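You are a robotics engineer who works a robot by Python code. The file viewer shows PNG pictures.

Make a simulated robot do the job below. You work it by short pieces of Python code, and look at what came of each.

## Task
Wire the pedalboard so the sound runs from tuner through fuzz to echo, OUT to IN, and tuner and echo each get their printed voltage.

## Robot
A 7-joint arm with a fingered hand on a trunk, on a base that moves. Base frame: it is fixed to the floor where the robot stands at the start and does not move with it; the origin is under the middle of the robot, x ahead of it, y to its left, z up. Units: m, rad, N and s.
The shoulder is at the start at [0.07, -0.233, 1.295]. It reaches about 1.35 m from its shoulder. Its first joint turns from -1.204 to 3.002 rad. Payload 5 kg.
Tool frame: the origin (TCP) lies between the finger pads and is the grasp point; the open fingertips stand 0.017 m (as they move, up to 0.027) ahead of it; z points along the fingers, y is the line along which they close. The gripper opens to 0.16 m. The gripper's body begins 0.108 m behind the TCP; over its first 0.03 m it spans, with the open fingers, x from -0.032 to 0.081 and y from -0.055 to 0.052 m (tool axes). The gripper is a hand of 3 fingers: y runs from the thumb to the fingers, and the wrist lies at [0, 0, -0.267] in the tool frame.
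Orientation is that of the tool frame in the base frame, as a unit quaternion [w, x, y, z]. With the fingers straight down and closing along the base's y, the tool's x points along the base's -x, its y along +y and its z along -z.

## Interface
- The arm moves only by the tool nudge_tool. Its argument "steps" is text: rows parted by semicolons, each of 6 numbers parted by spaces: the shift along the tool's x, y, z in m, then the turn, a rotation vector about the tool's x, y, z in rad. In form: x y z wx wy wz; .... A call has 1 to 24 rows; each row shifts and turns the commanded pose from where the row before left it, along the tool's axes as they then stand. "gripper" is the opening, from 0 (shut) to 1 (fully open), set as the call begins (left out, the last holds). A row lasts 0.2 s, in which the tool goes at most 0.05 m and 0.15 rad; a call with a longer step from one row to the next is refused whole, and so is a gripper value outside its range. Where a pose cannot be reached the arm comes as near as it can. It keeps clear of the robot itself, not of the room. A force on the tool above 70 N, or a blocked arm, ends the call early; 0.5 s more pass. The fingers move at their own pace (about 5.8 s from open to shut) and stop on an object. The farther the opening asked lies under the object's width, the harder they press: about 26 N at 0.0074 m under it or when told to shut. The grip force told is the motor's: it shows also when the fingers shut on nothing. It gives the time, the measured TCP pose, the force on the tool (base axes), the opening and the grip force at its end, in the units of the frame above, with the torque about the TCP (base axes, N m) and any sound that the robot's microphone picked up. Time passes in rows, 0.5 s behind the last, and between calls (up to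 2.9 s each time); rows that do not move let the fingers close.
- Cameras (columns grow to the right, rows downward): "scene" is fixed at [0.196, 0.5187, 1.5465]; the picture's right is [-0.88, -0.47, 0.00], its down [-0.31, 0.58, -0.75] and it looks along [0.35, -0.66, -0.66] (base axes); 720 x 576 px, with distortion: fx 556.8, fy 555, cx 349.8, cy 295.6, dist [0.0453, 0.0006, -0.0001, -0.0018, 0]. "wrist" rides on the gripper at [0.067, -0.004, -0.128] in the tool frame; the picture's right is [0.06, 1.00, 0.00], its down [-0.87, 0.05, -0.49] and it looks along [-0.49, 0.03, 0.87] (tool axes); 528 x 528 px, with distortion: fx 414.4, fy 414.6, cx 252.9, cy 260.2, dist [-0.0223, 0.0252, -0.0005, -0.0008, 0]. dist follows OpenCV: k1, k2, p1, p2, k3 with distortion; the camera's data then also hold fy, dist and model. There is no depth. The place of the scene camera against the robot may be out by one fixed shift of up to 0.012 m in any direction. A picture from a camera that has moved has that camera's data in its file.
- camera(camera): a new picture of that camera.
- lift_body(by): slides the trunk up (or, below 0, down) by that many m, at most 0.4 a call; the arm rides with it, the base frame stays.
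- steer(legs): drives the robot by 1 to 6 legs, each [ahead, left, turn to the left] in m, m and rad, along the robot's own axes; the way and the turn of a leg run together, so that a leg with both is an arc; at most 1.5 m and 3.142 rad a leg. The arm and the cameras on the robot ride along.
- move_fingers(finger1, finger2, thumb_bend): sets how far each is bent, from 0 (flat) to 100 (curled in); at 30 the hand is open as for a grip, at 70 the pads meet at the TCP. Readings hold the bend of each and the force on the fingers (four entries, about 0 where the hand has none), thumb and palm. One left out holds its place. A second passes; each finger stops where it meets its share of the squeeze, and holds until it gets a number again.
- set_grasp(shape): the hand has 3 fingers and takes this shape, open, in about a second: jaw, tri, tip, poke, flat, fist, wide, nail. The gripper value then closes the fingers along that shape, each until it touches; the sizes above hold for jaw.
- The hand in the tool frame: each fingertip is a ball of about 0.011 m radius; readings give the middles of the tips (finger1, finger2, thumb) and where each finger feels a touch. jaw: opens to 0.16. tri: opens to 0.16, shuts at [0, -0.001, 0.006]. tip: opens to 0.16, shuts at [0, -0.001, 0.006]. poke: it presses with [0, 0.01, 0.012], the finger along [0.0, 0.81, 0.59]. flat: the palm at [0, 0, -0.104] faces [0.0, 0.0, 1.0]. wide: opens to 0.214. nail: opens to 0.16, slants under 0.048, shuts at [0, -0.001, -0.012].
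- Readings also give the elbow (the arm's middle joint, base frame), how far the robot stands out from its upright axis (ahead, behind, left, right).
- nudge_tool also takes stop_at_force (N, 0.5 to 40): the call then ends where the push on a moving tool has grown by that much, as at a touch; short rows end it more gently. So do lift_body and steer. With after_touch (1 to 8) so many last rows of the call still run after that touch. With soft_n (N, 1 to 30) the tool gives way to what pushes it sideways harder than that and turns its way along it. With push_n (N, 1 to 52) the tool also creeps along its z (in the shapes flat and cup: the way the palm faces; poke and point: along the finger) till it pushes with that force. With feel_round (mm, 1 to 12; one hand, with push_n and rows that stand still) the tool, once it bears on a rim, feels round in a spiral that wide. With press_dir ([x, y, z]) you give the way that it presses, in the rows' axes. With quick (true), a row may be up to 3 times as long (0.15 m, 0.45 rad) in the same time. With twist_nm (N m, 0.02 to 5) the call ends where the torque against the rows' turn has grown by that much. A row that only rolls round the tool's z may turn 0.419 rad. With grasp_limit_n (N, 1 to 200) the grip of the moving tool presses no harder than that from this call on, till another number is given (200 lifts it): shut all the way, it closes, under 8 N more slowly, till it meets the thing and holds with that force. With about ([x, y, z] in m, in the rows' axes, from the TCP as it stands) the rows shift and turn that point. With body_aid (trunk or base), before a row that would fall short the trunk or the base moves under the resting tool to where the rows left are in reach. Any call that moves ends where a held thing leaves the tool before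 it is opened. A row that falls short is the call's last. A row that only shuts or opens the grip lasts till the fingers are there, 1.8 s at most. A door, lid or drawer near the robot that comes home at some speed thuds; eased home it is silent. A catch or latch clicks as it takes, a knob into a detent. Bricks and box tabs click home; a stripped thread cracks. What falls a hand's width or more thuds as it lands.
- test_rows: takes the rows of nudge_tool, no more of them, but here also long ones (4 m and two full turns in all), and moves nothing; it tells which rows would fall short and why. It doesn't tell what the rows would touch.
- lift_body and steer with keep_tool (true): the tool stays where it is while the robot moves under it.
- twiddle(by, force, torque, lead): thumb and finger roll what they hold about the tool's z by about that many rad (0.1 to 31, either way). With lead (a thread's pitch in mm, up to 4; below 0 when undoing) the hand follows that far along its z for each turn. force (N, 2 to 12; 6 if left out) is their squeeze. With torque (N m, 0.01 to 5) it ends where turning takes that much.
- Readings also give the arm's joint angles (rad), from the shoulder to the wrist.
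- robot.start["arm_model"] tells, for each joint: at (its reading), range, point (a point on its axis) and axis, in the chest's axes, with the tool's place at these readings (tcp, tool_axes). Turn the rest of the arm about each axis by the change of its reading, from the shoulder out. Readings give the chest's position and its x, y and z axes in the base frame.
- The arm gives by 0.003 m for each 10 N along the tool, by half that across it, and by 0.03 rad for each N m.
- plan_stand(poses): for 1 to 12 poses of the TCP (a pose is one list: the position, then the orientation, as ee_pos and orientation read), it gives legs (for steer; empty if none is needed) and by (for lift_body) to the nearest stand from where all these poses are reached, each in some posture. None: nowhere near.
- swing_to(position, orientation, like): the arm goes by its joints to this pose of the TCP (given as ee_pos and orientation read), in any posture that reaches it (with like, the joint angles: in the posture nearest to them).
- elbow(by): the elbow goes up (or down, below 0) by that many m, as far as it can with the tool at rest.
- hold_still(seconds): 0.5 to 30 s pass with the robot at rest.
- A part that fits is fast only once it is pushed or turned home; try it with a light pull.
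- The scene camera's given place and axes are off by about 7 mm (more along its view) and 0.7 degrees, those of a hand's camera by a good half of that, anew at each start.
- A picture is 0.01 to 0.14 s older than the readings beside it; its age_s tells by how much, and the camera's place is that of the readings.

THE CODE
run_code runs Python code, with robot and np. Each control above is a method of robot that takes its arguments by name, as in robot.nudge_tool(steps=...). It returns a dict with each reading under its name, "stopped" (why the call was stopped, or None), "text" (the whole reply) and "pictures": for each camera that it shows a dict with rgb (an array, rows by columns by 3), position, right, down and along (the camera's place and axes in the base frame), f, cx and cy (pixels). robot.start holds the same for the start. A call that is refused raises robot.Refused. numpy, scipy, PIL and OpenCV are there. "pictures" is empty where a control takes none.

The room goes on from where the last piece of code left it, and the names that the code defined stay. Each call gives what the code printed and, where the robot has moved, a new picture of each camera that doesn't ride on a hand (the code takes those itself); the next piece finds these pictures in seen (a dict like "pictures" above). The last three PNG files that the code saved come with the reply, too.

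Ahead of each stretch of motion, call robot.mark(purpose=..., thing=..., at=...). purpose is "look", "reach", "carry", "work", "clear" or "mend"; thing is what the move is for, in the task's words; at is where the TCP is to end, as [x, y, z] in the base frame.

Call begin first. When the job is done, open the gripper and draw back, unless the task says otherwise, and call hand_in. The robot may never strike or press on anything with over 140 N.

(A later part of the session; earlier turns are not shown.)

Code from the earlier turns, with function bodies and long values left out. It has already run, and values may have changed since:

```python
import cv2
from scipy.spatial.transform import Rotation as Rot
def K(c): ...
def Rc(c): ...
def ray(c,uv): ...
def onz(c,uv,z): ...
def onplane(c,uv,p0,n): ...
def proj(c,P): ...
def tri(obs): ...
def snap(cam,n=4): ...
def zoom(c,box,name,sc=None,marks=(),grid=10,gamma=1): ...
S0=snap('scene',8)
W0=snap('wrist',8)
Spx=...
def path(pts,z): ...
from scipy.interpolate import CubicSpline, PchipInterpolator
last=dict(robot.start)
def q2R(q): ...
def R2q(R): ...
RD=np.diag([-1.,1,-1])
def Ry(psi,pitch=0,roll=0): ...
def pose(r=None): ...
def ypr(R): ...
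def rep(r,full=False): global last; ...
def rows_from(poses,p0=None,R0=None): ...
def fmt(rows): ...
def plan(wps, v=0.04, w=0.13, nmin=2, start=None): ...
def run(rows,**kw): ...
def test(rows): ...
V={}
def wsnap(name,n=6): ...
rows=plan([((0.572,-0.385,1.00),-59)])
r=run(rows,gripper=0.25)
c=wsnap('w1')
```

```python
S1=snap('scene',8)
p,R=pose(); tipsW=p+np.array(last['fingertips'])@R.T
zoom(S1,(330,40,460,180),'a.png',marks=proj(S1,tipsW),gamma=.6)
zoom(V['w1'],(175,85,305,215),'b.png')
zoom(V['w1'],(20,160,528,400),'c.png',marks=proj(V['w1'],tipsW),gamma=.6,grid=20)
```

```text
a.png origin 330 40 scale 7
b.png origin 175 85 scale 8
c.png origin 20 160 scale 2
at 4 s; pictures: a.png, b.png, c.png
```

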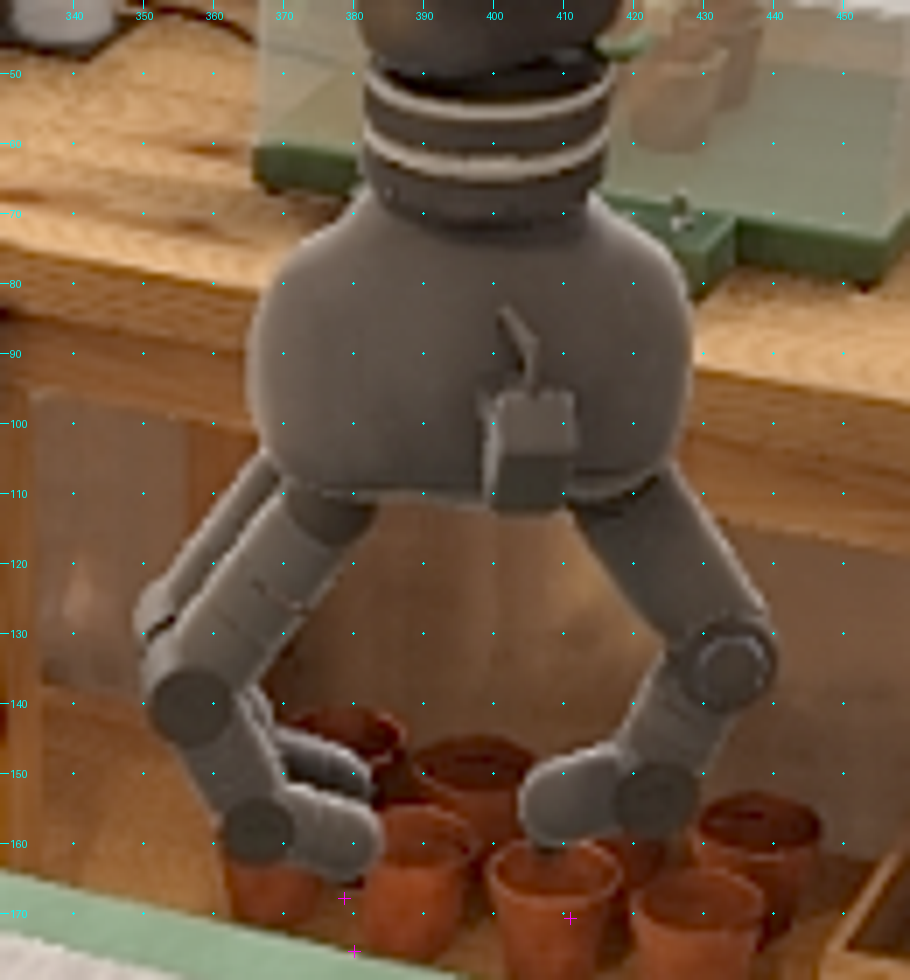

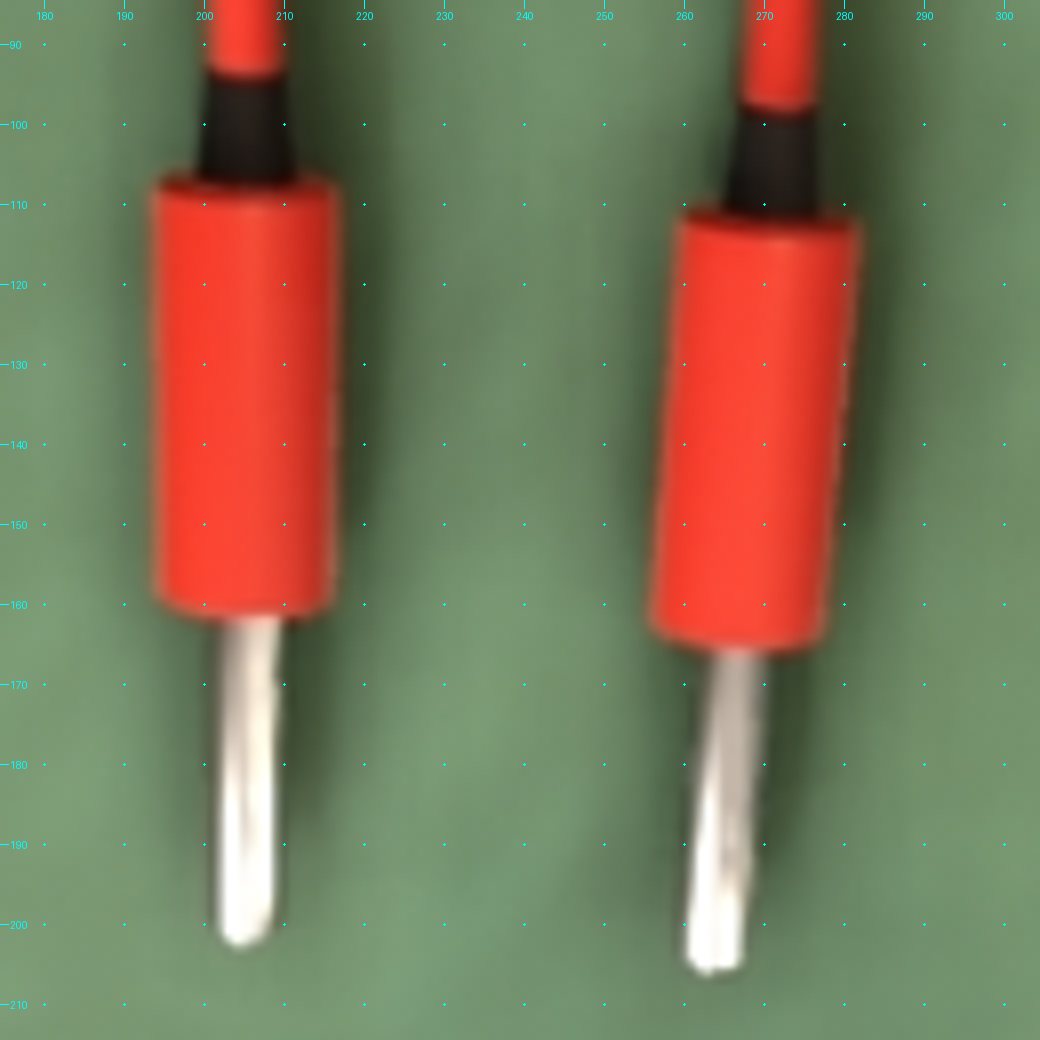

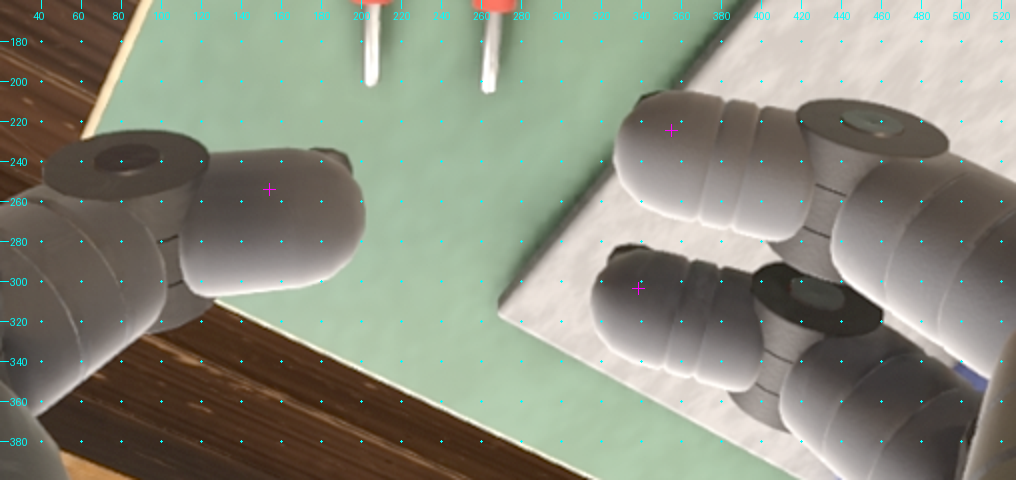

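```python
from scipy.optimize import least_squares
from scipy.ndimage import map_coordinates, gaussian_filter
def samp(img,pts): 
    pts=np.array(pts); return np.stack([map_coordinates(img[...,k].astype(float),[pts[...,1],pts[...,0]],order=1,mode='nearest') for k in range(3)],-1)
def camdirs(c,uvs):
    p=cv2.undistortPoints(np.array(uvs,float).reshape(-1,1,2),K(c),np.array(c['dist'],float))[:,0]
    d=np.c_[p,np.ones(len(p))]; return d/np.linalg.norm(d,axis=1)[:,None]
def edgepts(c,uv,r0,a0,a1,dr=7,step=5):
    out=[]
    for a in np.radians(np.arange(a0,a1+1,step)):
        rr=np.arange(r0-dr,r0+dr,.1); P=np.array(uv)+rr[:,None]*[np.cos(a),np.sin(a)]
        s=samp(c['rgb'],P); g=np.linalg.norm(gaussian_filter(s,(6,0),order=(1,0),mode='nearest'),axis=1)
        out.append(P[np.argmax(g)])
    return np.array(out)
c=V['w1']
E=[edgepts(c,(360,237),33,100,215),edgepts(c,(345.5,313),30,100,215),edgepts(c,(166.5,269),35.5,-35,80)]
for e,t in zip(E,c['tips']):
    D=camdirs(c,e); n=np.linalg.lstsq(D,np.ones(len(D)),rcond=None)[0]; ca=1/np.linalg.norm(n); n*=ca
    print(n[:2]/n[2]*414.5+[252.9,260.2], np.sqrt(1-ca**2)*np.linalg.norm(t-[.067,-.004,-.128]), np.std(np.arccos(D@n))*414)
zoom(c,(120,190,420,360),'c.png',marks=np.vstack(E),gamma=.6,grid=20)
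for k in V:
    c=V[k]; print(c['R'].T@(c['position']-c['p']), (Rc(c)@c['R']).ravel())
zoom(V['w1'],(240,280,310,350),'a.png')
zoom(V['w0'],(335,215,405,285),'b.png')
```

```text
[359.2163 235.8263] 0.009796992655353547 0.8483002828780509
[345.0678 310.9647] 0.009996559738911481 0.6216515394144098
[164.8034 266.8434] 0.011810622888494899 0.6105214548606397
c.png origin 120 190 scale 3
[ 0.0663 -0.0043 -0.1272] [ 0.0641  0.9979 -0.0006 -0.8686  0.0555 -0.4923 -0.4913  0.0321  0.8704]
[ 0.0652 -0.0045 -0.1278] [ 0.0645  0.9979 -0.0004 -0.8691  0.0559 -0.4914 -0.4904  0.032   0.8709]
a.png origin 240 280 scale 15
b.png origin 335 215 scale 15
at 4 s; pictures: c.png, a.png, b.png
```

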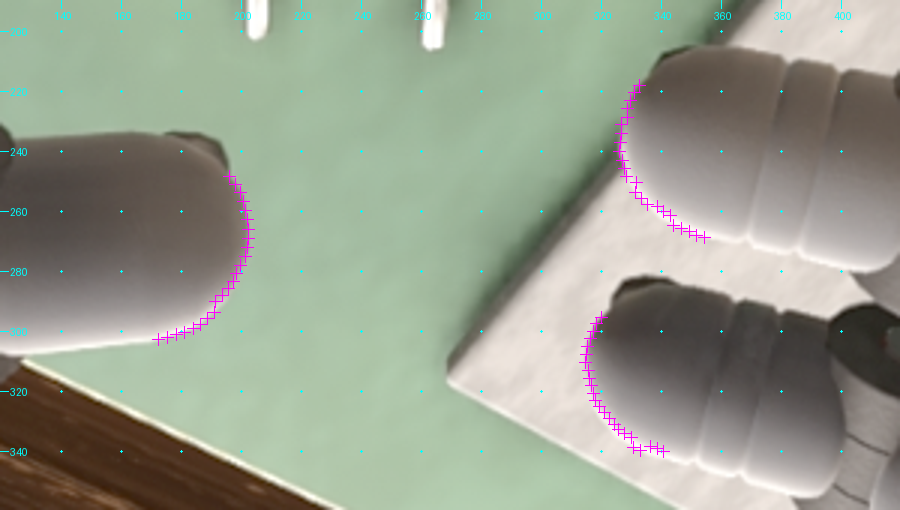

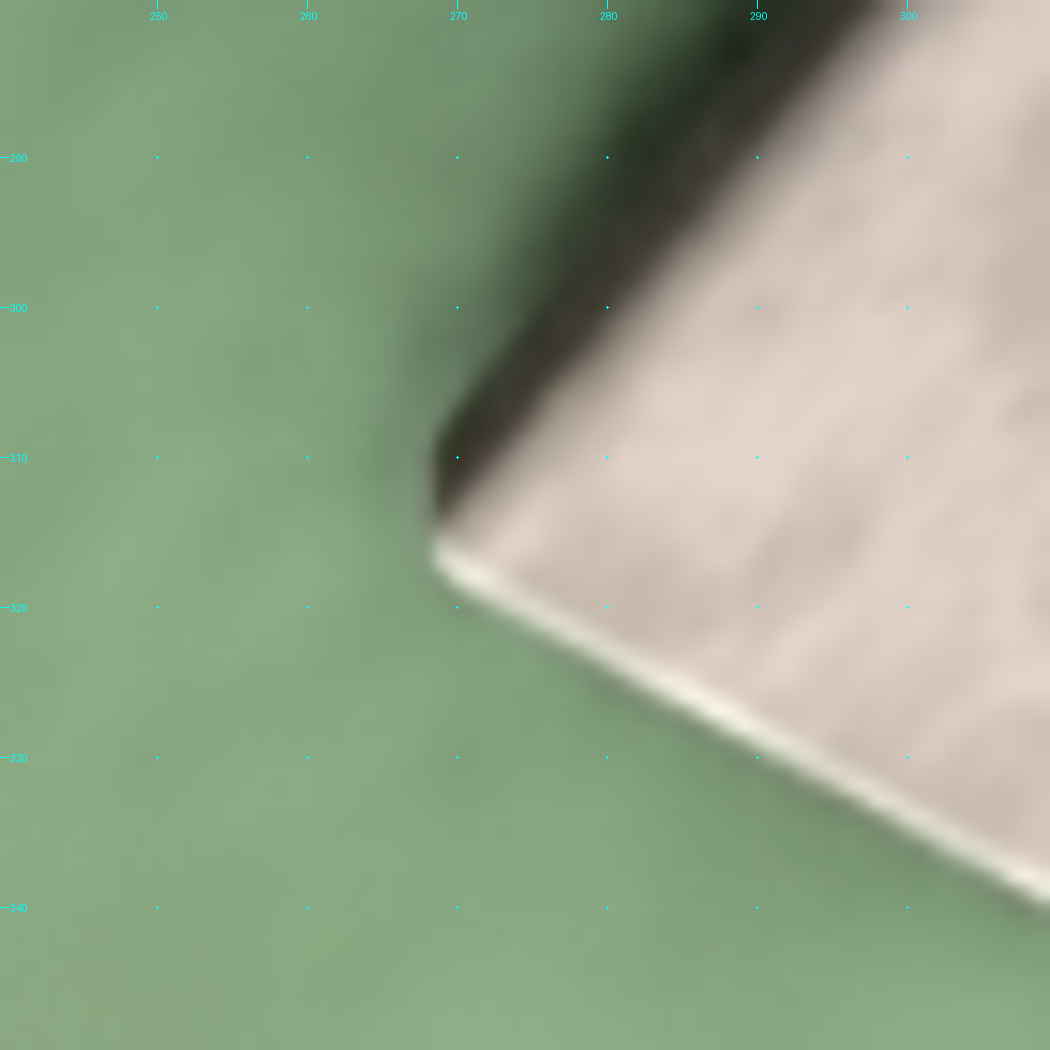

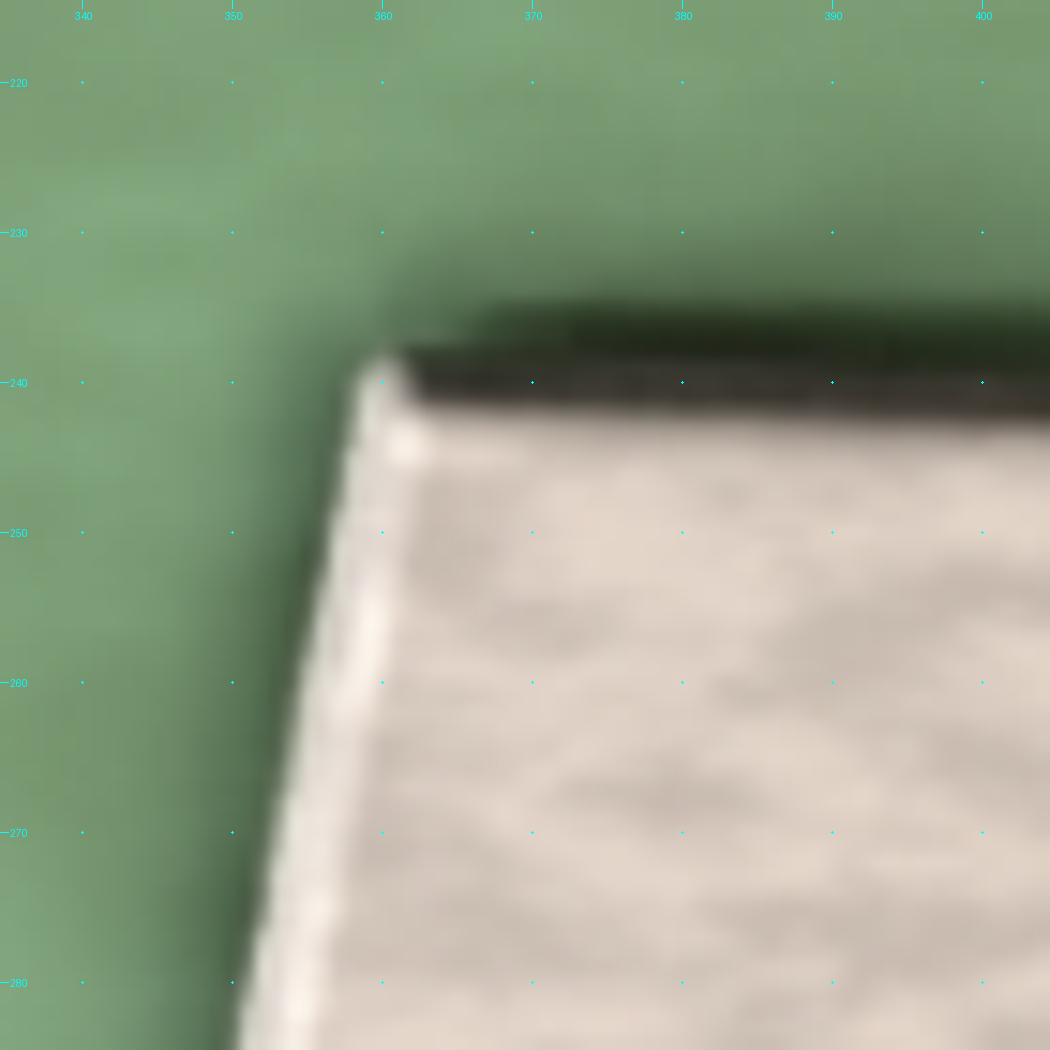

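```python
print(robot.camera(camera='wrist').keys(), robot.camera(camera='wrist')['text'])
for nm,r in (('start',robot.start),('last',last)):
    print(nm,list(r['pictures']))
    if 'wrist' in r['pictures']:
        c=r['pictures']['wrist'];p,R=pose(r);print(R.T@(c['position']-p),(Rc(c)@R).ravel())
for i in range(3): print(robot.camera(camera='wrist')['pictures']['wrist']['position'])
print(V['w1']['position'])
TC=np.array([0.0666,-0.0042,-0.1277]); RTC=Rc(V['w0'])@V['w0']['R']   # cam<-tool
def tool_of(c):
    R=Rc(c).T@RTC; return c['position']-R@TC,R
OBS={} # name -> {view:(u,v,sigma)}
def ob(n,**kw):
    for k,v in kw.items(): OBS.setdefault(n,{})[k]=tuple(v)+((0.5,) if len(v)==2 else ())
ob('P_12',S=(306,167.4),w0=(369.7,377.4));ob('P_9',S=(297.2,175.5),w0=(403.8,378.6));ob('P_18',S=(288.1,183.7),w0=(438,379.7))
ob('ptfl',S=(282,176.7,.8),w0=(463,398,.8));ob('ptfr',S=(309,153.3,.8),w0=(358.3,394.3,.8));ob('ptbr',S=(275.5,144.5,.8),w0=(345.5,449.5,.8));ob('ptbl',S=(246.2,167.5,.8),w0=(442,452,.8))
ob('bfr',S=(377.5,185,.8),w0=(361,242,.8),w1=(268,316.7,.8))
ob('tbr',S=(247.5,144.5,1),w0=(280,470,2)); ob('tfr',S=(454,193,1),w0=(309,63,2))
ob('rAtip',S=(386,209.3,1),w0=(443,192,.7),w1=(263.6,205.6,.7)); ob('rBtip',S=(404.6,208.6,1),w0=(431.7,155.3,.7),w1=(205,202.2,.7))
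ob('rAf',w0=(472.7,178.2),w1=(266.6,163.5)); ob('rAb',S=(389.2,225.7),w0=(509.3,162.9),w1=(270.7,111.7))
ob('rBf',w0=(462.5,140.3),w1=(205,159.7)); ob('rBb',S=(408.4,225.2),w0=(500.3,123),w1=(205.2,107.2))
TIPOBS=[('w1',0,(359.2,235.8)),('w1',1,(345.1,311)),('w1',2,(164.8,266.8))]
STIP=[('w1',0,(379,160)),('w1',1,(377.8,151)),('w1',2,(409.7,154.2))]
def adj(c,x):
    c=dict(c); R=Rc(c); c['position']=np.array(c['position'])+R.T@x[:3]; R2=Rot.from_rotvec(x[3:6]).as_matrix()@R
    c['right'],c['down'],c['along']=R2; return c
EXTRA=lambda P:[]
def BA(verbose=True):
    global XW,XS,XV,PT
    names=[n for n in OBS]; vs=sorted({k for n in names for k in OBS[n] if k!='S'}|{t[0] for t in TIPOBS})
    P0=[]
    for n in names:
        o=[(S0 if k=='S' else V[k],v[:2]) for k,v in OBS[n].items()]
        P0.append(tri(o)[0] if len(o)>1 else onz(*o[0],0.9))
    def unpack(x): return x[:6],x[6:12],dict(zip(vs,x[12:12+6*len(vs)].reshape(-1,6))),dict(zip(names,x[12+6*len(vs):].reshape(-1,3)))
    byv={k:[n for n in names if k in OBS[n]] for k in vs+['S']}
    def res(x,show=False):
        xw,xs,xv,P=unpack(x); C={k:adj(V[k],xw+xv[k]) for k in vs}; C['S']=adj(S0,xs)
        r=[xw/np.r_[[.004]*3,[.008]*3],xs/np.r_[[.012]*3,[.014]*3]]+[xv[k]/np.r_[[.0004]*3,[.001]*3] for k in vs]
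        for k,ns in byv.items():
            if not ns: continue
            o=np.array([OBS[n][k] for n in ns]); e=(proj(C[k],[P[n] for n in ns])-o[:,:2])
            r.append((e/o[:,2:]).ravel())
            if show: print(k,'rms',np.sqrt((e**2).mean()).round(2),[(n,ee.round(1).tolist()) for n,ee in zip(ns,e) if np.abs(ee).max()>1.2])
        for k,i,uv in TIPOBS:
            p,R=tool_of(V[k]); e=proj(adj(V[k],xw),p+R@V[k]['tips'][i])[0]-uv; r.append(e/2.5)
            if show: print('tip',k,i,e)
        for k,i,uv in STIP:
            p,R=tool_of(V[k]); e=proj(C['S'],p+R@V[k]['tips'][i])[0]-uv; r.append(e/1.)
            if show: print('stip',k,i,e)
        r.append(np.array(EXTRA(P),float))
        return np.concatenate(r)
    s=least_squares(res,np.r_[np.zeros(12+6*len(vs)),np.ravel(P0)],x_scale=0.001,loss='soft_l1',f_scale=2)
    XW,XS,XV,PT=unpack(s.x); sd=unpack(np.sqrt(np.diag(np.linalg.pinv(s.jac.T@s.jac))))
    res(s.x,verbose); print('XW',XW,sd[0]);print('XS',XS,sd[1])
    for n in names: print(n,PT[n],sd[3][n])
BA()
```

```text
dict_keys(['stopped', 'text', 'taken', 'pictures']) taken
start ['scene', 'wrist']
[ 0.0663 -0.0043 -0.1272] [ 0.0641  0.9979 -0.0006 -0.8686  0.0555 -0.4923 -0.4913  0.0321  0.8704]
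last []
[ 0.5341 -0.3297  1.1267]
[ 0.5341 -0.3297  1.1267]
[ 0.5341 -0.3297  1.1267]
[ 0.5341 -0.3297  1.1267]
w0 rms 0.17 []
w1 rms 0.11 []
S rms 0.16 []
tip w1 0 [0.7712 0.8608]
tip w1 1 [-0.8499  1.8853]
tip w1 2 [ 0.4388 -1.5002]
stip w1 0 [-0.1575 -0.5745]
stip w1 1 [-0.4217  0.7971]
stip w1 2 [0.5451 0.4148]
XW [-0.001  -0.0015 -0.0034 -0.0064  0.0142 -0.0011] [0.0008 0.0009 0.0017 0.0049 0.0038 0.0056]
XS [ 0.0011  0.0085  0.0139  0.016  -0.0015 -0.0033] [0.0076 0.0082 0.0082 0.0075 0.0063 0.0075]
P_12 [ 0.8124 -0.4477  0.8917] [0.002  0.0013 0.003 ]
P_9 [ 0.8117 -0.408   0.8918] [0.0018 0.0014 0.0029]
P_18 [ 0.8106 -0.3684  0.8923] [0.0018 0.0015 0.0029]
ptfl [ 0.8115 -0.3501  0.9181] [0.0021 0.0018 0.003 ]
ptfr [ 0.8135 -0.4663  0.9174] [0.0024 0.0015 0.0031]
ptbr [ 0.9042 -0.4657  0.9191] [0.0032 0.0018 0.0036]
ptbl [ 0.9029 -0.3479  0.9181] [0.0028 0.0021 0.0034]
bfr [ 0.6488 -0.4836  0.8724] [0.001  0.0011 0.002 ]
tbr [ 1.0375 -0.5303  0.8579] [0.0056 0.0034 0.0056]
tfr [ 0.4914 -0.5531  0.8583] [0.0019 0.0021 0.0033]
rAtip [ 0.5949 -0.4127  0.8658] [0.0009 0.0011 0.0019]
rBtip [ 0.5607 -0.4329  0.8663] [0.001  0.0012 0.0018]
rAf [ 0.58   -0.388   0.8649] [0.0009 0.0011 0.0019]
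rAb [ 0.5633 -0.3601  0.8669] [0.0009 0.0012 0.0019]
rBf [ 0.5458 -0.4083  0.8653] [0.001  0.0012 0.0017]
rBb [ 0.5292 -0.3803  0.8665] [0.0011 0.0013 0.0017]
at 4 s; pictures: none, as the robot has not moved
```

```python
def cal(c): return adj(c,XW)
def uv2w(front,psi,u,v):
    a=np.radians(psi); return np.array(front,float)+u*np.array([np.cos(a),np.sin(a),0])+v*np.array([-np.sin(a),np.cos(a),0])
g=uv2w(PT['rAf'],-59,-0.0246,0.001); g[2]=0.912; print(g)
robot.mark(purpose='reach',thing='red patch lead, first plug',at=[g[0],g[1],0.877])
rep(robot.set_grasp(shape='jaw'))
rows=plan([(g,-52)],v=0.012)
r=run(rows,gripper=0.022/0.16); print(r['fingertips'])
c=wsnap('w2'); 
p,R=tool_of(c); print(p,ypr(R))
zoom(c,(0,0,528,528),'a.png',grid=50,marks=list(proj(cal(c),[PT[n] for n in PT if n[0]=='r']))+list(proj(cal(c),p+c['tips']@R.T)))
```

```text
[ 0.5682 -0.3664  0.912 ]
t 4.7 p [ 0.5721 -0.3841  0.999 ] ypr [-58.98  -0.36   0.07] F [-0.1, 0.3, 0.2] T [-0.01, -0.01, 0.02] gap 0.1533 gf 0.1 ff [0.0, 0.0, 0.0, 0.0, 0.0, 0.1] STOP: None
t 7.1 p [ 0.5678 -0.3653  0.9136] ypr [-51.8    0.15   0.05] F [-0.2, -0.6, -0.9] T [-0.06, 0.01, 0.0] gap 0.0273 gf 0.0 ff [0.0, 0.1, 0.0, 0.0, 0.0, 0.0] STOP: None
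   joints allow a turn about the tool's z of : [0.873, -5.061]
[[0.014, 0.0218, 0.0064], [-0.0157, 0.0228, 0.0068], [-0.0002, -0.029, 0.0053]]
[ 0.5673 -0.3652  0.9128] [-51.8283   0.251    0.0852]
a.png origin 0 0 scale 2
at 7 s; pictures: scene, a.png
```

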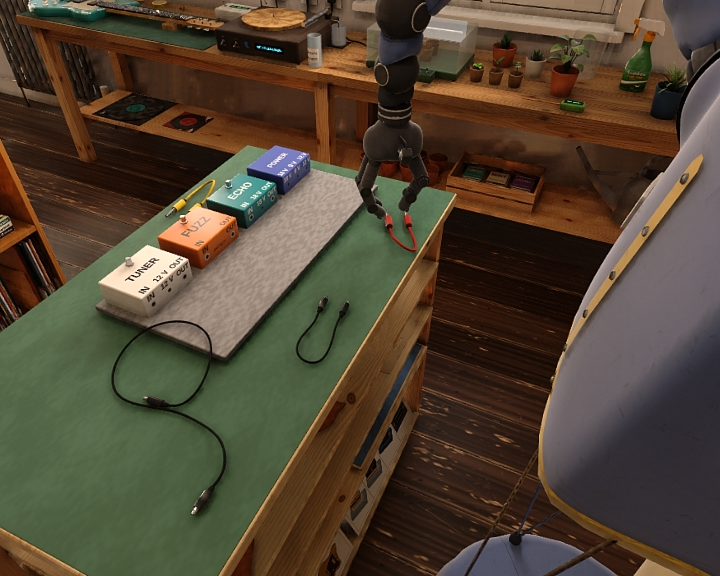

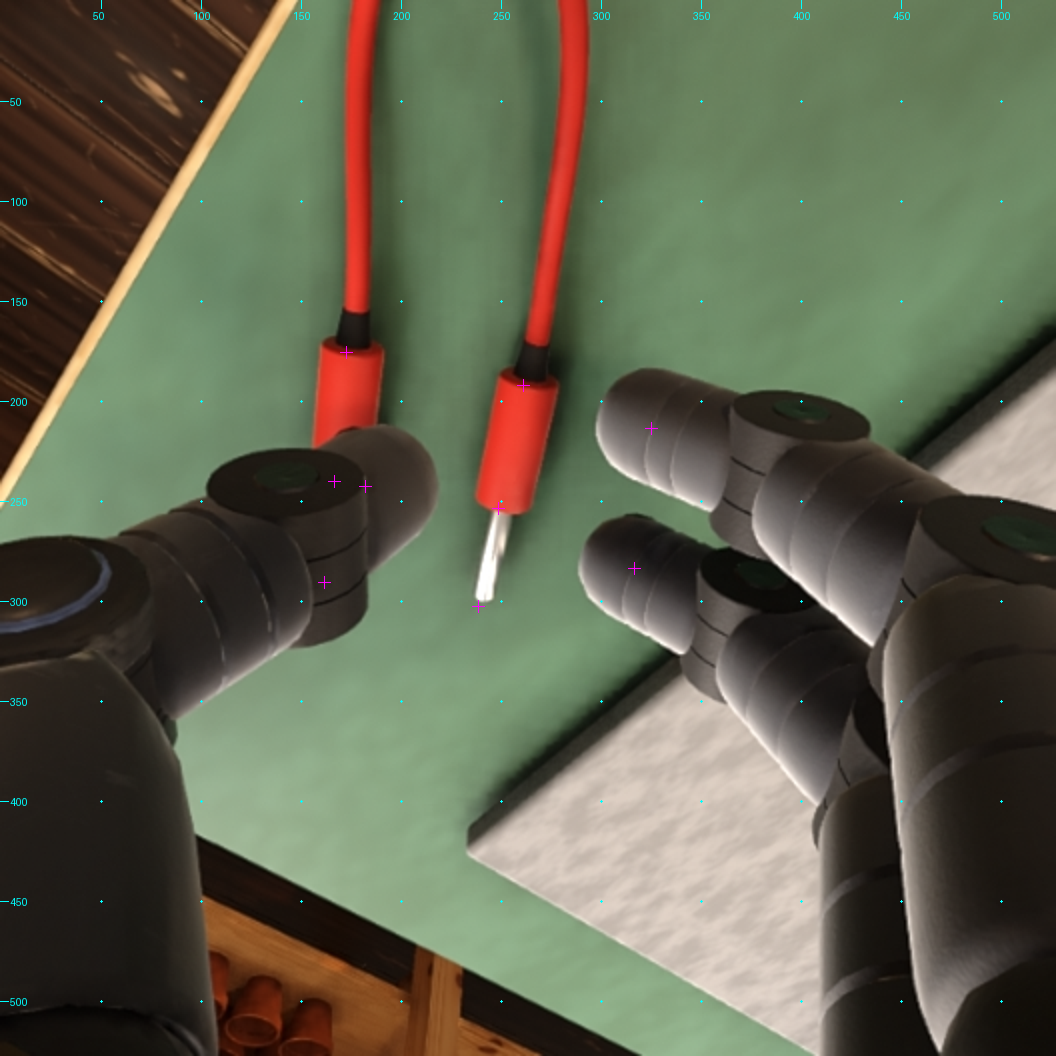

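```python
old=V['w2']; c=wsnap('w2'); print(old['position'],c['position'],old['along'],c['along'])
p,R=tool_of(c); print(p,ypr(R))
zoom(c,(145,145,305,305),'a.png')
zoom(c,(205,390,275,460),'b.png')
S2=snap('scene',6)
zoom(S2,(340,130,450,260),'c.png',marks=proj(adj(S2,XS),p+c['tips']@R.T),gamma=.6)
```

```text
[ 0.523  -0.316   1.0408] [ 0.523  -0.316   1.0408] [ 0.3275 -0.3626 -0.8725] [ 0.3275 -0.3626 -0.8725]
[ 0.5673 -0.3652  0.9128] [-51.8283   0.251    0.0852]
a.png origin 145 145 scale 6
b.png origin 205 390 scale 15
c.png origin 340 130 scale 8
at 7 s; pictures: a.png, b.png, c.png
```

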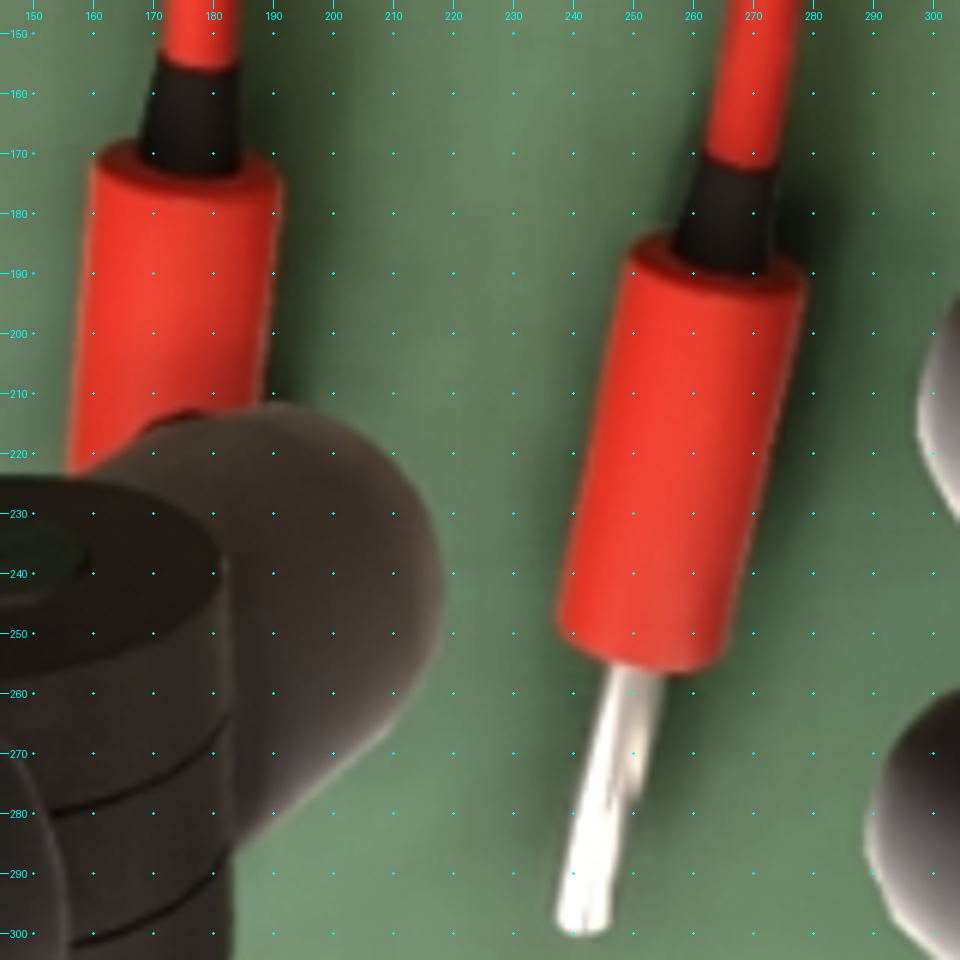

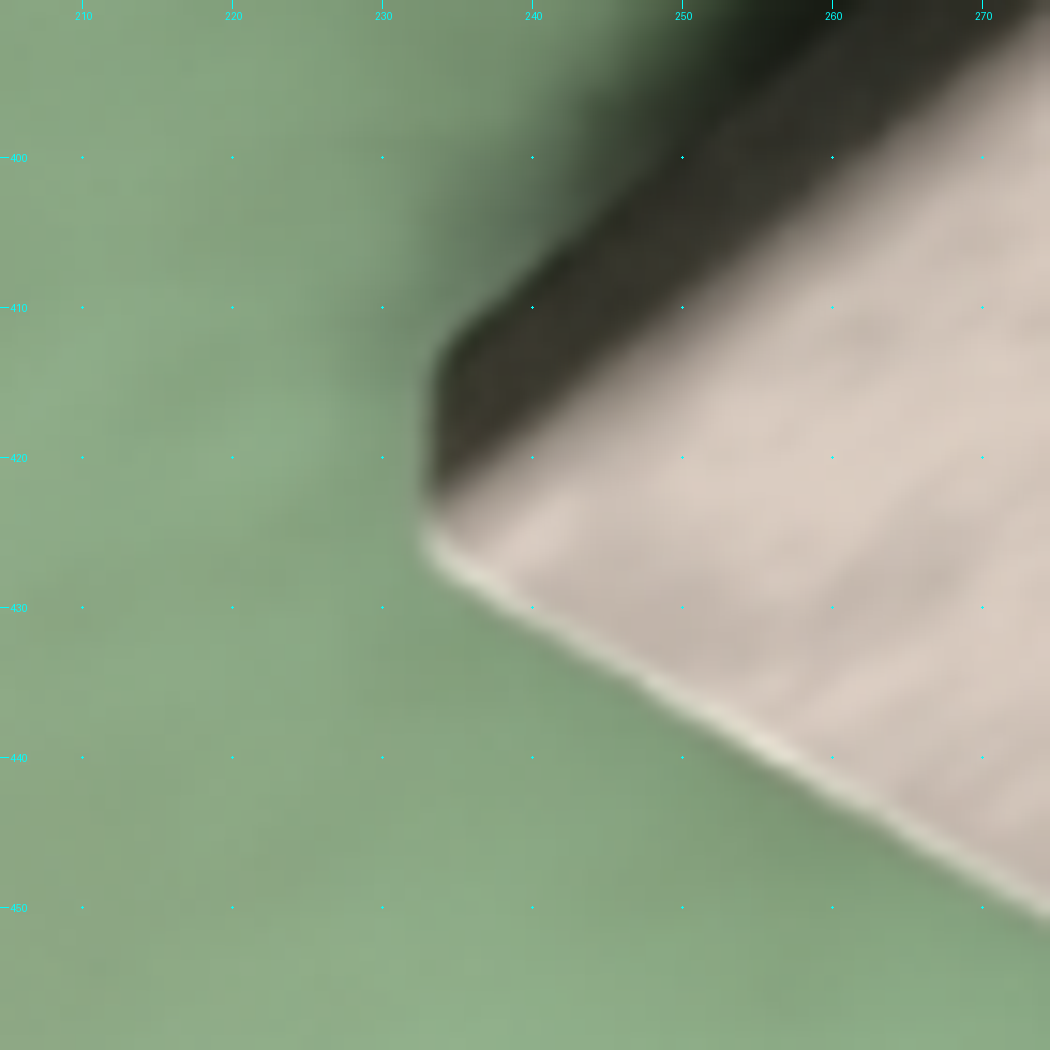

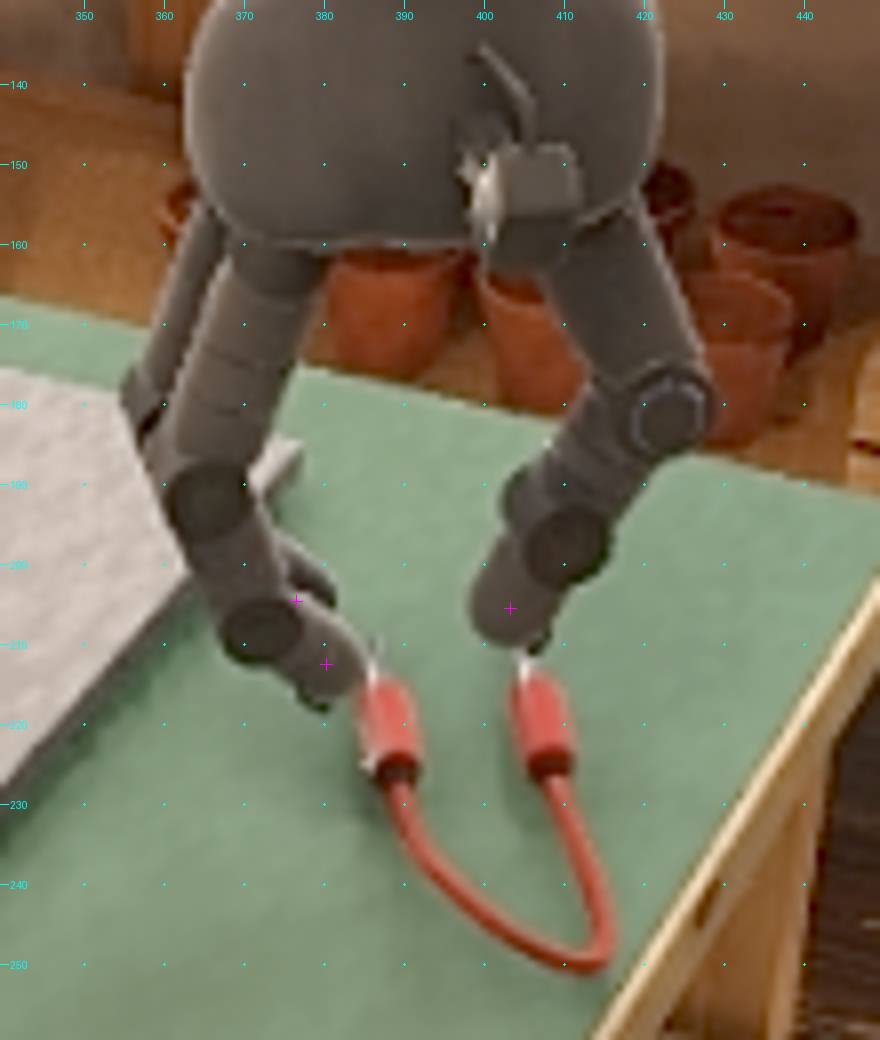

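```python
ob('rAtip',w2=(241.5,298.7,.7)); OBS['rAtip']['w1']=(263.6,205.2,.7); ob('rAf',w2=(251.2,250.4)); ob('rAb',w2=(263.8,189)); ob('rBb',w2=(175.6,172.6)); ob('bfr',w2=(232.5,426,.8))
def ballfit(c,uv,r0,a0,a1,rad=None):
    e=edgepts(c,uv,r0,a0,a1,dr=5); D=camdirs(c,e); n=np.linalg.lstsq(D,np.ones(len(D)),rcond=None)[0]; ca=1/np.linalg.norm(n); n*=ca
    return n[:2]/n[2]*414.5+[252.9,260.2], np.sqrt(1-ca**2)*414.5
c=V['w2']
f1=ballfit(c,(326,213),29,130,290);f2=ballfit(c,(316,284),27,130,250);th=ballfit(c,(186,243),32,-80,45);print(f1,f2,th)
TIPOBS+= [('w2',0,f1[0]),('w2',1,f2[0])]
STIP+=[('w2',0,(380,212))]
BA()
```

```text
(array([325.8192, 212.236 ]), np.float64(27.548299786690094)) (array([315.4786, 283.3221]), np.float64(25.650182943327838)) (array([187.5834, 241.805 ]), np.float64(29.870673017972546))
w0 rms 0.15 []
w1 rms 0.14 []
w2 rms 0.1 []
S rms 0.17 []
tip w1 0 [0.2258 0.3831]
tip w1 1 [-0.8464  0.8954]
tip w1 2 [ 2.187  -1.5849]
tip w2 0 [-0.8757  1.3948]
tip w2 1 [1.5111 0.194 ]
stip w1 0 [-0.0972 -0.8305]
stip w1 1 [-0.3631  0.5226]
stip w1 2 [0.4582 0.1352]
stip w2 0 [ 0.3966 -0.0491]
XW [-0.0012 -0.0007 -0.0049 -0.0109  0.0146 -0.0044] [0.0007 0.0007 0.0016 0.0043 0.0034 0.0048]
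XS [ 0.0003  0.0057  0.008   0.0202 -0.0018 -0.0038] [0.0074 0.0081 0.0068 0.0071 0.0062 0.0067]
P_12 [ 0.8133 -0.4478  0.8899] [0.0019 0.0013 0.0026]
P_9 [ 0.8127 -0.4079  0.8901] [0.0017 0.0014 0.0025]
P_18 [ 0.8116 -0.3681  0.8907] [0.0016 0.0015 0.0024]
ptfl [ 0.8125 -0.3498  0.9167] [0.002  0.0017 0.0025]
ptfr [ 0.8144 -0.4665  0.9156] [0.0023 0.0015 0.0028]
ptbr [ 0.9057 -0.4662  0.917 ] [0.0031 0.0018 0.0031]
ptbl [ 0.9045 -0.3478  0.9163] [0.0026 0.002  0.0029]
bfr [ 0.6487 -0.4833  0.8709] [0.0009 0.001  0.0016]
tbr [ 1.0399 -0.5316  0.8545] [0.0054 0.0034 0.0051]
tfr [ 0.4901 -0.5526  0.8569] [0.0017 0.002  0.0033]
rAtip [ 0.5945 -0.4116  0.8642] [0.0008 0.0009 0.0015]
rBtip [ 0.56   -0.4321  0.8654] [0.0008 0.001  0.0015]
rAf [ 0.5797 -0.3869  0.8637] [0.0007 0.0008 0.0015]
rAb [ 0.5629 -0.3588  0.866 ] [0.0007 0.0008 0.0015]
rBf [ 0.5451 -0.4073  0.8645] [0.0008 0.001  0.0014]
rBb [ 0.5285 -0.379   0.8658] [0.0008 0.001  0.0014]
at 7 s; pictures: none, as the robot has not moved
```

```python
def pose(r=None):
    if r is not None: return np.array(r['ee_pos'],float),q2R(r['orientation'])
    return tool_of(robot.camera(camera='wrist')['pictures']['wrist'])
def lin(d,n,R=None):
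    if R is None: R=pose()[1]
    return np.tile(np.r_[R.T@np.array(d,float)/n,0,0,0],(n,1))
g=uv2w(PT['rAf'],-59,-0.0246,0.0005); g[2]=0.880; print(g)
rows=np.vstack([plan([(g+[0,0,.015],-52),(g,-52)],v=0.008),np.tile([0,0,0.001,0,0,0],(10,1))])
r=run(rows,stop_at_force=2.5); print(r['text'])
c=wsnap('w3');p,R=pose();print(p,ypr(R))
zoom(c,(130,140,390,400),'a.png',grid=20,marks=list(proj(cal(c),[PT[n] for n in PT if n[0]=='r']))+list(proj(cal(c),p+c['tips']@R.T)))
```

```text
[ 0.5675 -0.3655  0.88  ]
t 9.9 p [ 0.5679 -0.3663  0.8791] ypr [-52.1    0.16  -0.2 ] F [0.2, 0.6, 1.6] T [-0.02, 0.03, 0.0] gap 0.0211 gf 0.1 ff [0.0, 0.1, 0.0, 0.1, 1.4, 0.0] STOP: stopped in row 10: the force on the tool changed by as much as was asked; the commanded pose now lies on the row's line, as far along as the tool got
   touch : [None, None, [-0.0008, -0.0252, 0.0189]]
   joints allow a turn about the tool's z of : [0.873, -5.061]
   stopped in row 10 : the force on the tool changed by as much as was asked; the commanded pose now lies on the row's line, as far along as the tool got
time_s: 9.9
ee_pos: [0.5679, -0.3663, 0.8791]
orientation: [-0.002, 0.439, 0.898, -0.001]
wrist_force: [0.2, 0.6, 1.6]
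torque: [-0.02, 0.03, 0.0]
finger_gap: 0.0211
gripper_force: 0.1
shape: jaw
bend: [65.0, 65.0, 65.0]
finger forces: [0.0, 0.1, 0.0, 0.1, 1.4, 0.0]
fingertips: [[0.0152, 0.021, 0.0063], [-0.0149, 0.021, 0.0059], [0.0003, -0.022, 0.0052]]
touch: [-, -, [-0.0008, -0.0252, 0.0189]]
joint angles: [-0.878, 2.309, 0.45, 2.244, -0.869, 0.03, 2.075]
elbow: [0.3902, -0.639, 1.5187]
joints allow a turn about the tool's z of: [0.873, -5.061]
trunk travel left (down, up): [-0.685, 0.255]
robot x, y, heading: [0.0016, 0.0018, -0.001]
stands out: [0.641, 0.28, 0.28, 0.744]
chest position: [0.004, -0.0049, 1.2948]
chest axes: [[1.0, 0.0001, -0.0035], [-0.0001, 1.0, 0.0047], [0.0035, -0.0047, 1.0]]
stopped in row 10: the force on the tool changed by as much as was asked; the commanded pose now lies on the row's line, as far along as the tool got
[ 0.5672 -0.3672  0.8778] [-52.2443   0.112   -0.1492]
a.png origin 130 140 scale 4
at 10 s; pictures: scene, a.png
```

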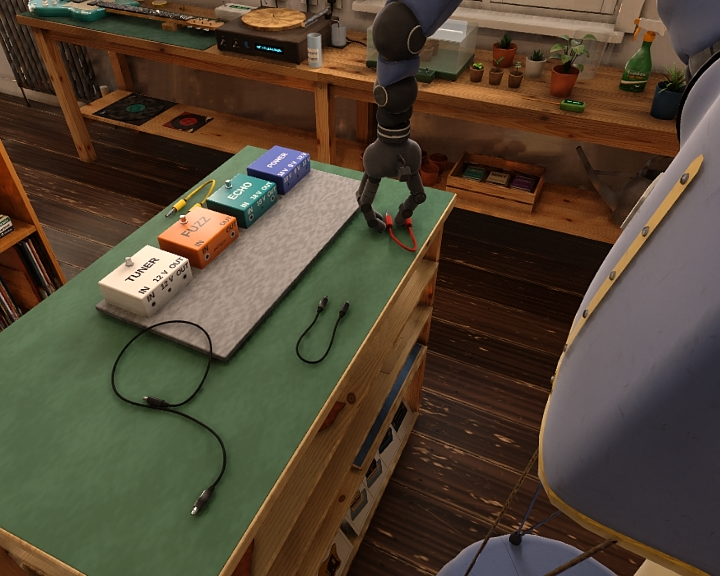

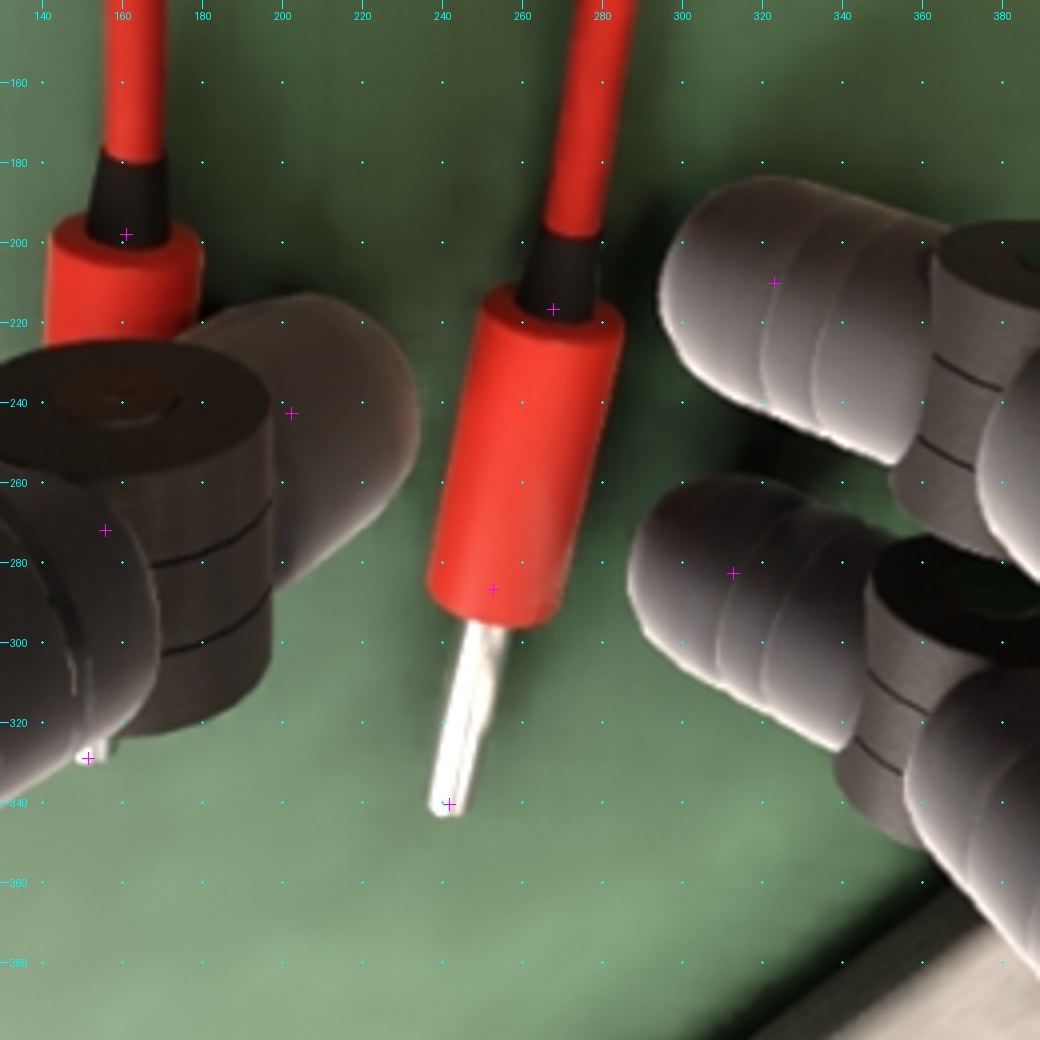

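```python
def tips(r=None):
    r=r or last; print('tips',r['fingertips'],'bend',r['bend'])
def rep(r,full=False):
    global last
    last=r
    if full: print(r['text']); return r
    p,R=pose(r)
    print('t',r['time_s'],'p',p,'ypr',ypr(R).round(2),'F',r['wrist_force'],'T',r['torque'],'gap',r['finger_gap'],'gf',r['gripper_force'],'ff',r['finger forces'],'STOP:',(r['stopped'] or '')[:150])
    for k in r:
        if k not in robot.start and not k.startswith('stopped in') and not k.startswith('joints allow'): print('  ',k,':',r[k])
    return r
r=run(np.zeros((3,6)),gripper=0,grasp_limit_n=18); tips()
c=wsnap('w4');p,R=pose();print(p,ypr(R))
zoom(c,(130,140,390,400),'a.png',grid=20,marks=list(proj(cal(c),[PT[n] for n in PT if n[0]=='r']))+list(proj(cal(c),p+c['tips']@R.T)))
```

```text
t 11.5 p [ 0.5682 -0.3667  0.88  ] ypr [-52.1    0.1   -0.05] F [0.5, 0.8, 2.0] T [-0.01, 0.01, 0.0] gap 0.004 gf 5.1 ff [2.3, 3.6, 0.1, 0.0, 6.7, 0.0] STOP: 
   mean force : [-0.3, 0.17, 1.4]
   touch : [[0.0129, 0.0066, 0.0111], [-0.0141, 0.0051, 0.0099], [-0.0012, -0.0056, 0.0092]]
tips [[0.0151, 0.0133, 0.0056], [-0.0148, 0.0129, 0.0072], [0.0001, -0.0147, 0.0049]] bend [69.0, 68.0, 69.0]
[ 0.5673 -0.3652  0.8787] [-52.1808   0.1613  -0.108 ]
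a.png origin 130 140 scale 4
at 12 s; pictures: scene, a.png
```

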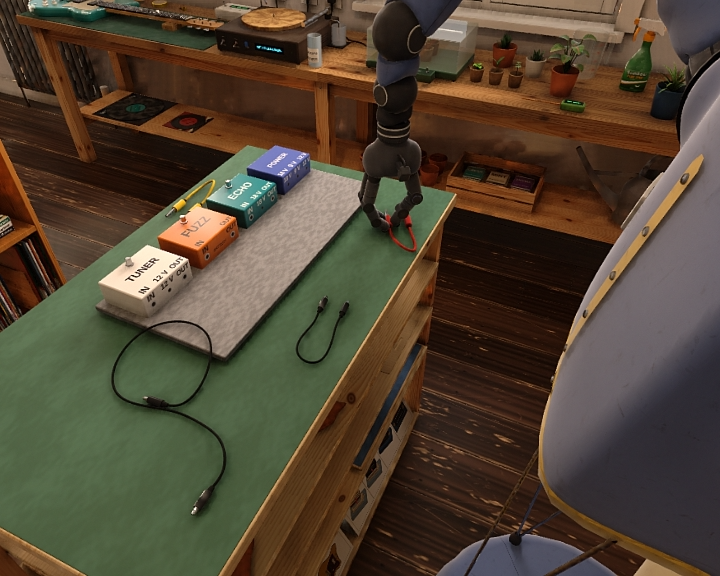

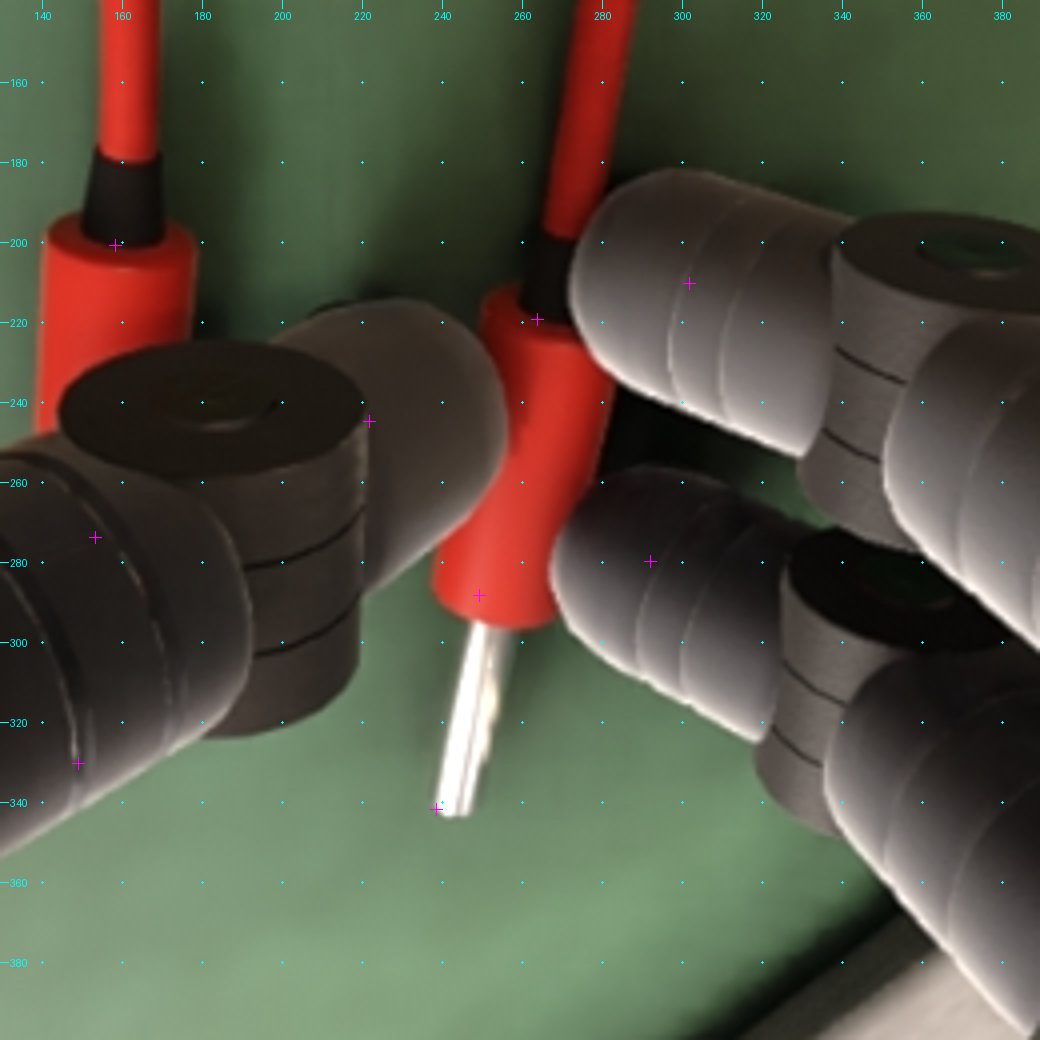

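```python
robot.mark(purpose='carry',thing='red plug to tuner OUT',at=[0.745,-0.02,0.903])
rows=np.array([[0,0,-d,0,0,0] for d in (.003,.006,.008,.012,.016,.012)])
r=run(rows); tips()
c=wsnap('w5');p,R=pose();print(p,ypr(R))
zoom(c,(130,140,390,400),'a.png',grid=20,marks=list(proj(cal(c),p+c['tips']@R.T)))
S2=snap('scene',4)
zoom(S2,(340,130,450,260),'c.png',gamma=.7)
SC=adj(S0,XS)
for k,v in Spx.items(): print(k,onz(SC,v,0.8915))
```

```text
t 13.1 p [ 0.5688 -0.3654  0.9353] ypr [-52.05   0.05   0.1 ] F [1.0, 0.4, 0.5] T [0.02, -0.01, 0.0] gap 0.0 gf 3.8 ff [0.0, 0.0, 0.1, 0.1, 0.1, 0.0] STOP: stopped in row 6: the held thing left the tool; the commanded pose is now the measured one
tips [[0.0141, 0.0078, 0.0059], [-0.0149, 0.0098, 0.0058], [-0.0001, -0.0091, 0.0036]] bend [71.0, 71.0, 70.0]
[ 0.5671 -0.3664  0.9345] [-52.286    0.1412  -0.1557]
a.png origin 130 140 scale 4
c.png origin 340 130 scale 8
T_IN [0.8063 0.0632 0.8915]
T_12 [0.807  0.0232 0.8915]
T_OUT [ 0.8073 -0.0169  0.8915]
F_IN [ 0.8081 -0.0812  0.8915]
F_OUT [ 0.8086 -0.1601  0.8915]
E_IN [ 0.8094 -0.2236  0.8915]
E_18 [ 0.8098 -0.2635  0.8915]
E_OUT [ 0.8104 -0.3033  0.8915]
P_18 [ 0.8108 -0.367   0.8915]
P_9 [ 0.8113 -0.4059  0.8915]
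P_12 [ 0.8122 -0.4458  0.8915]
at 13 s; pictures: scene, a.png, c.png
```

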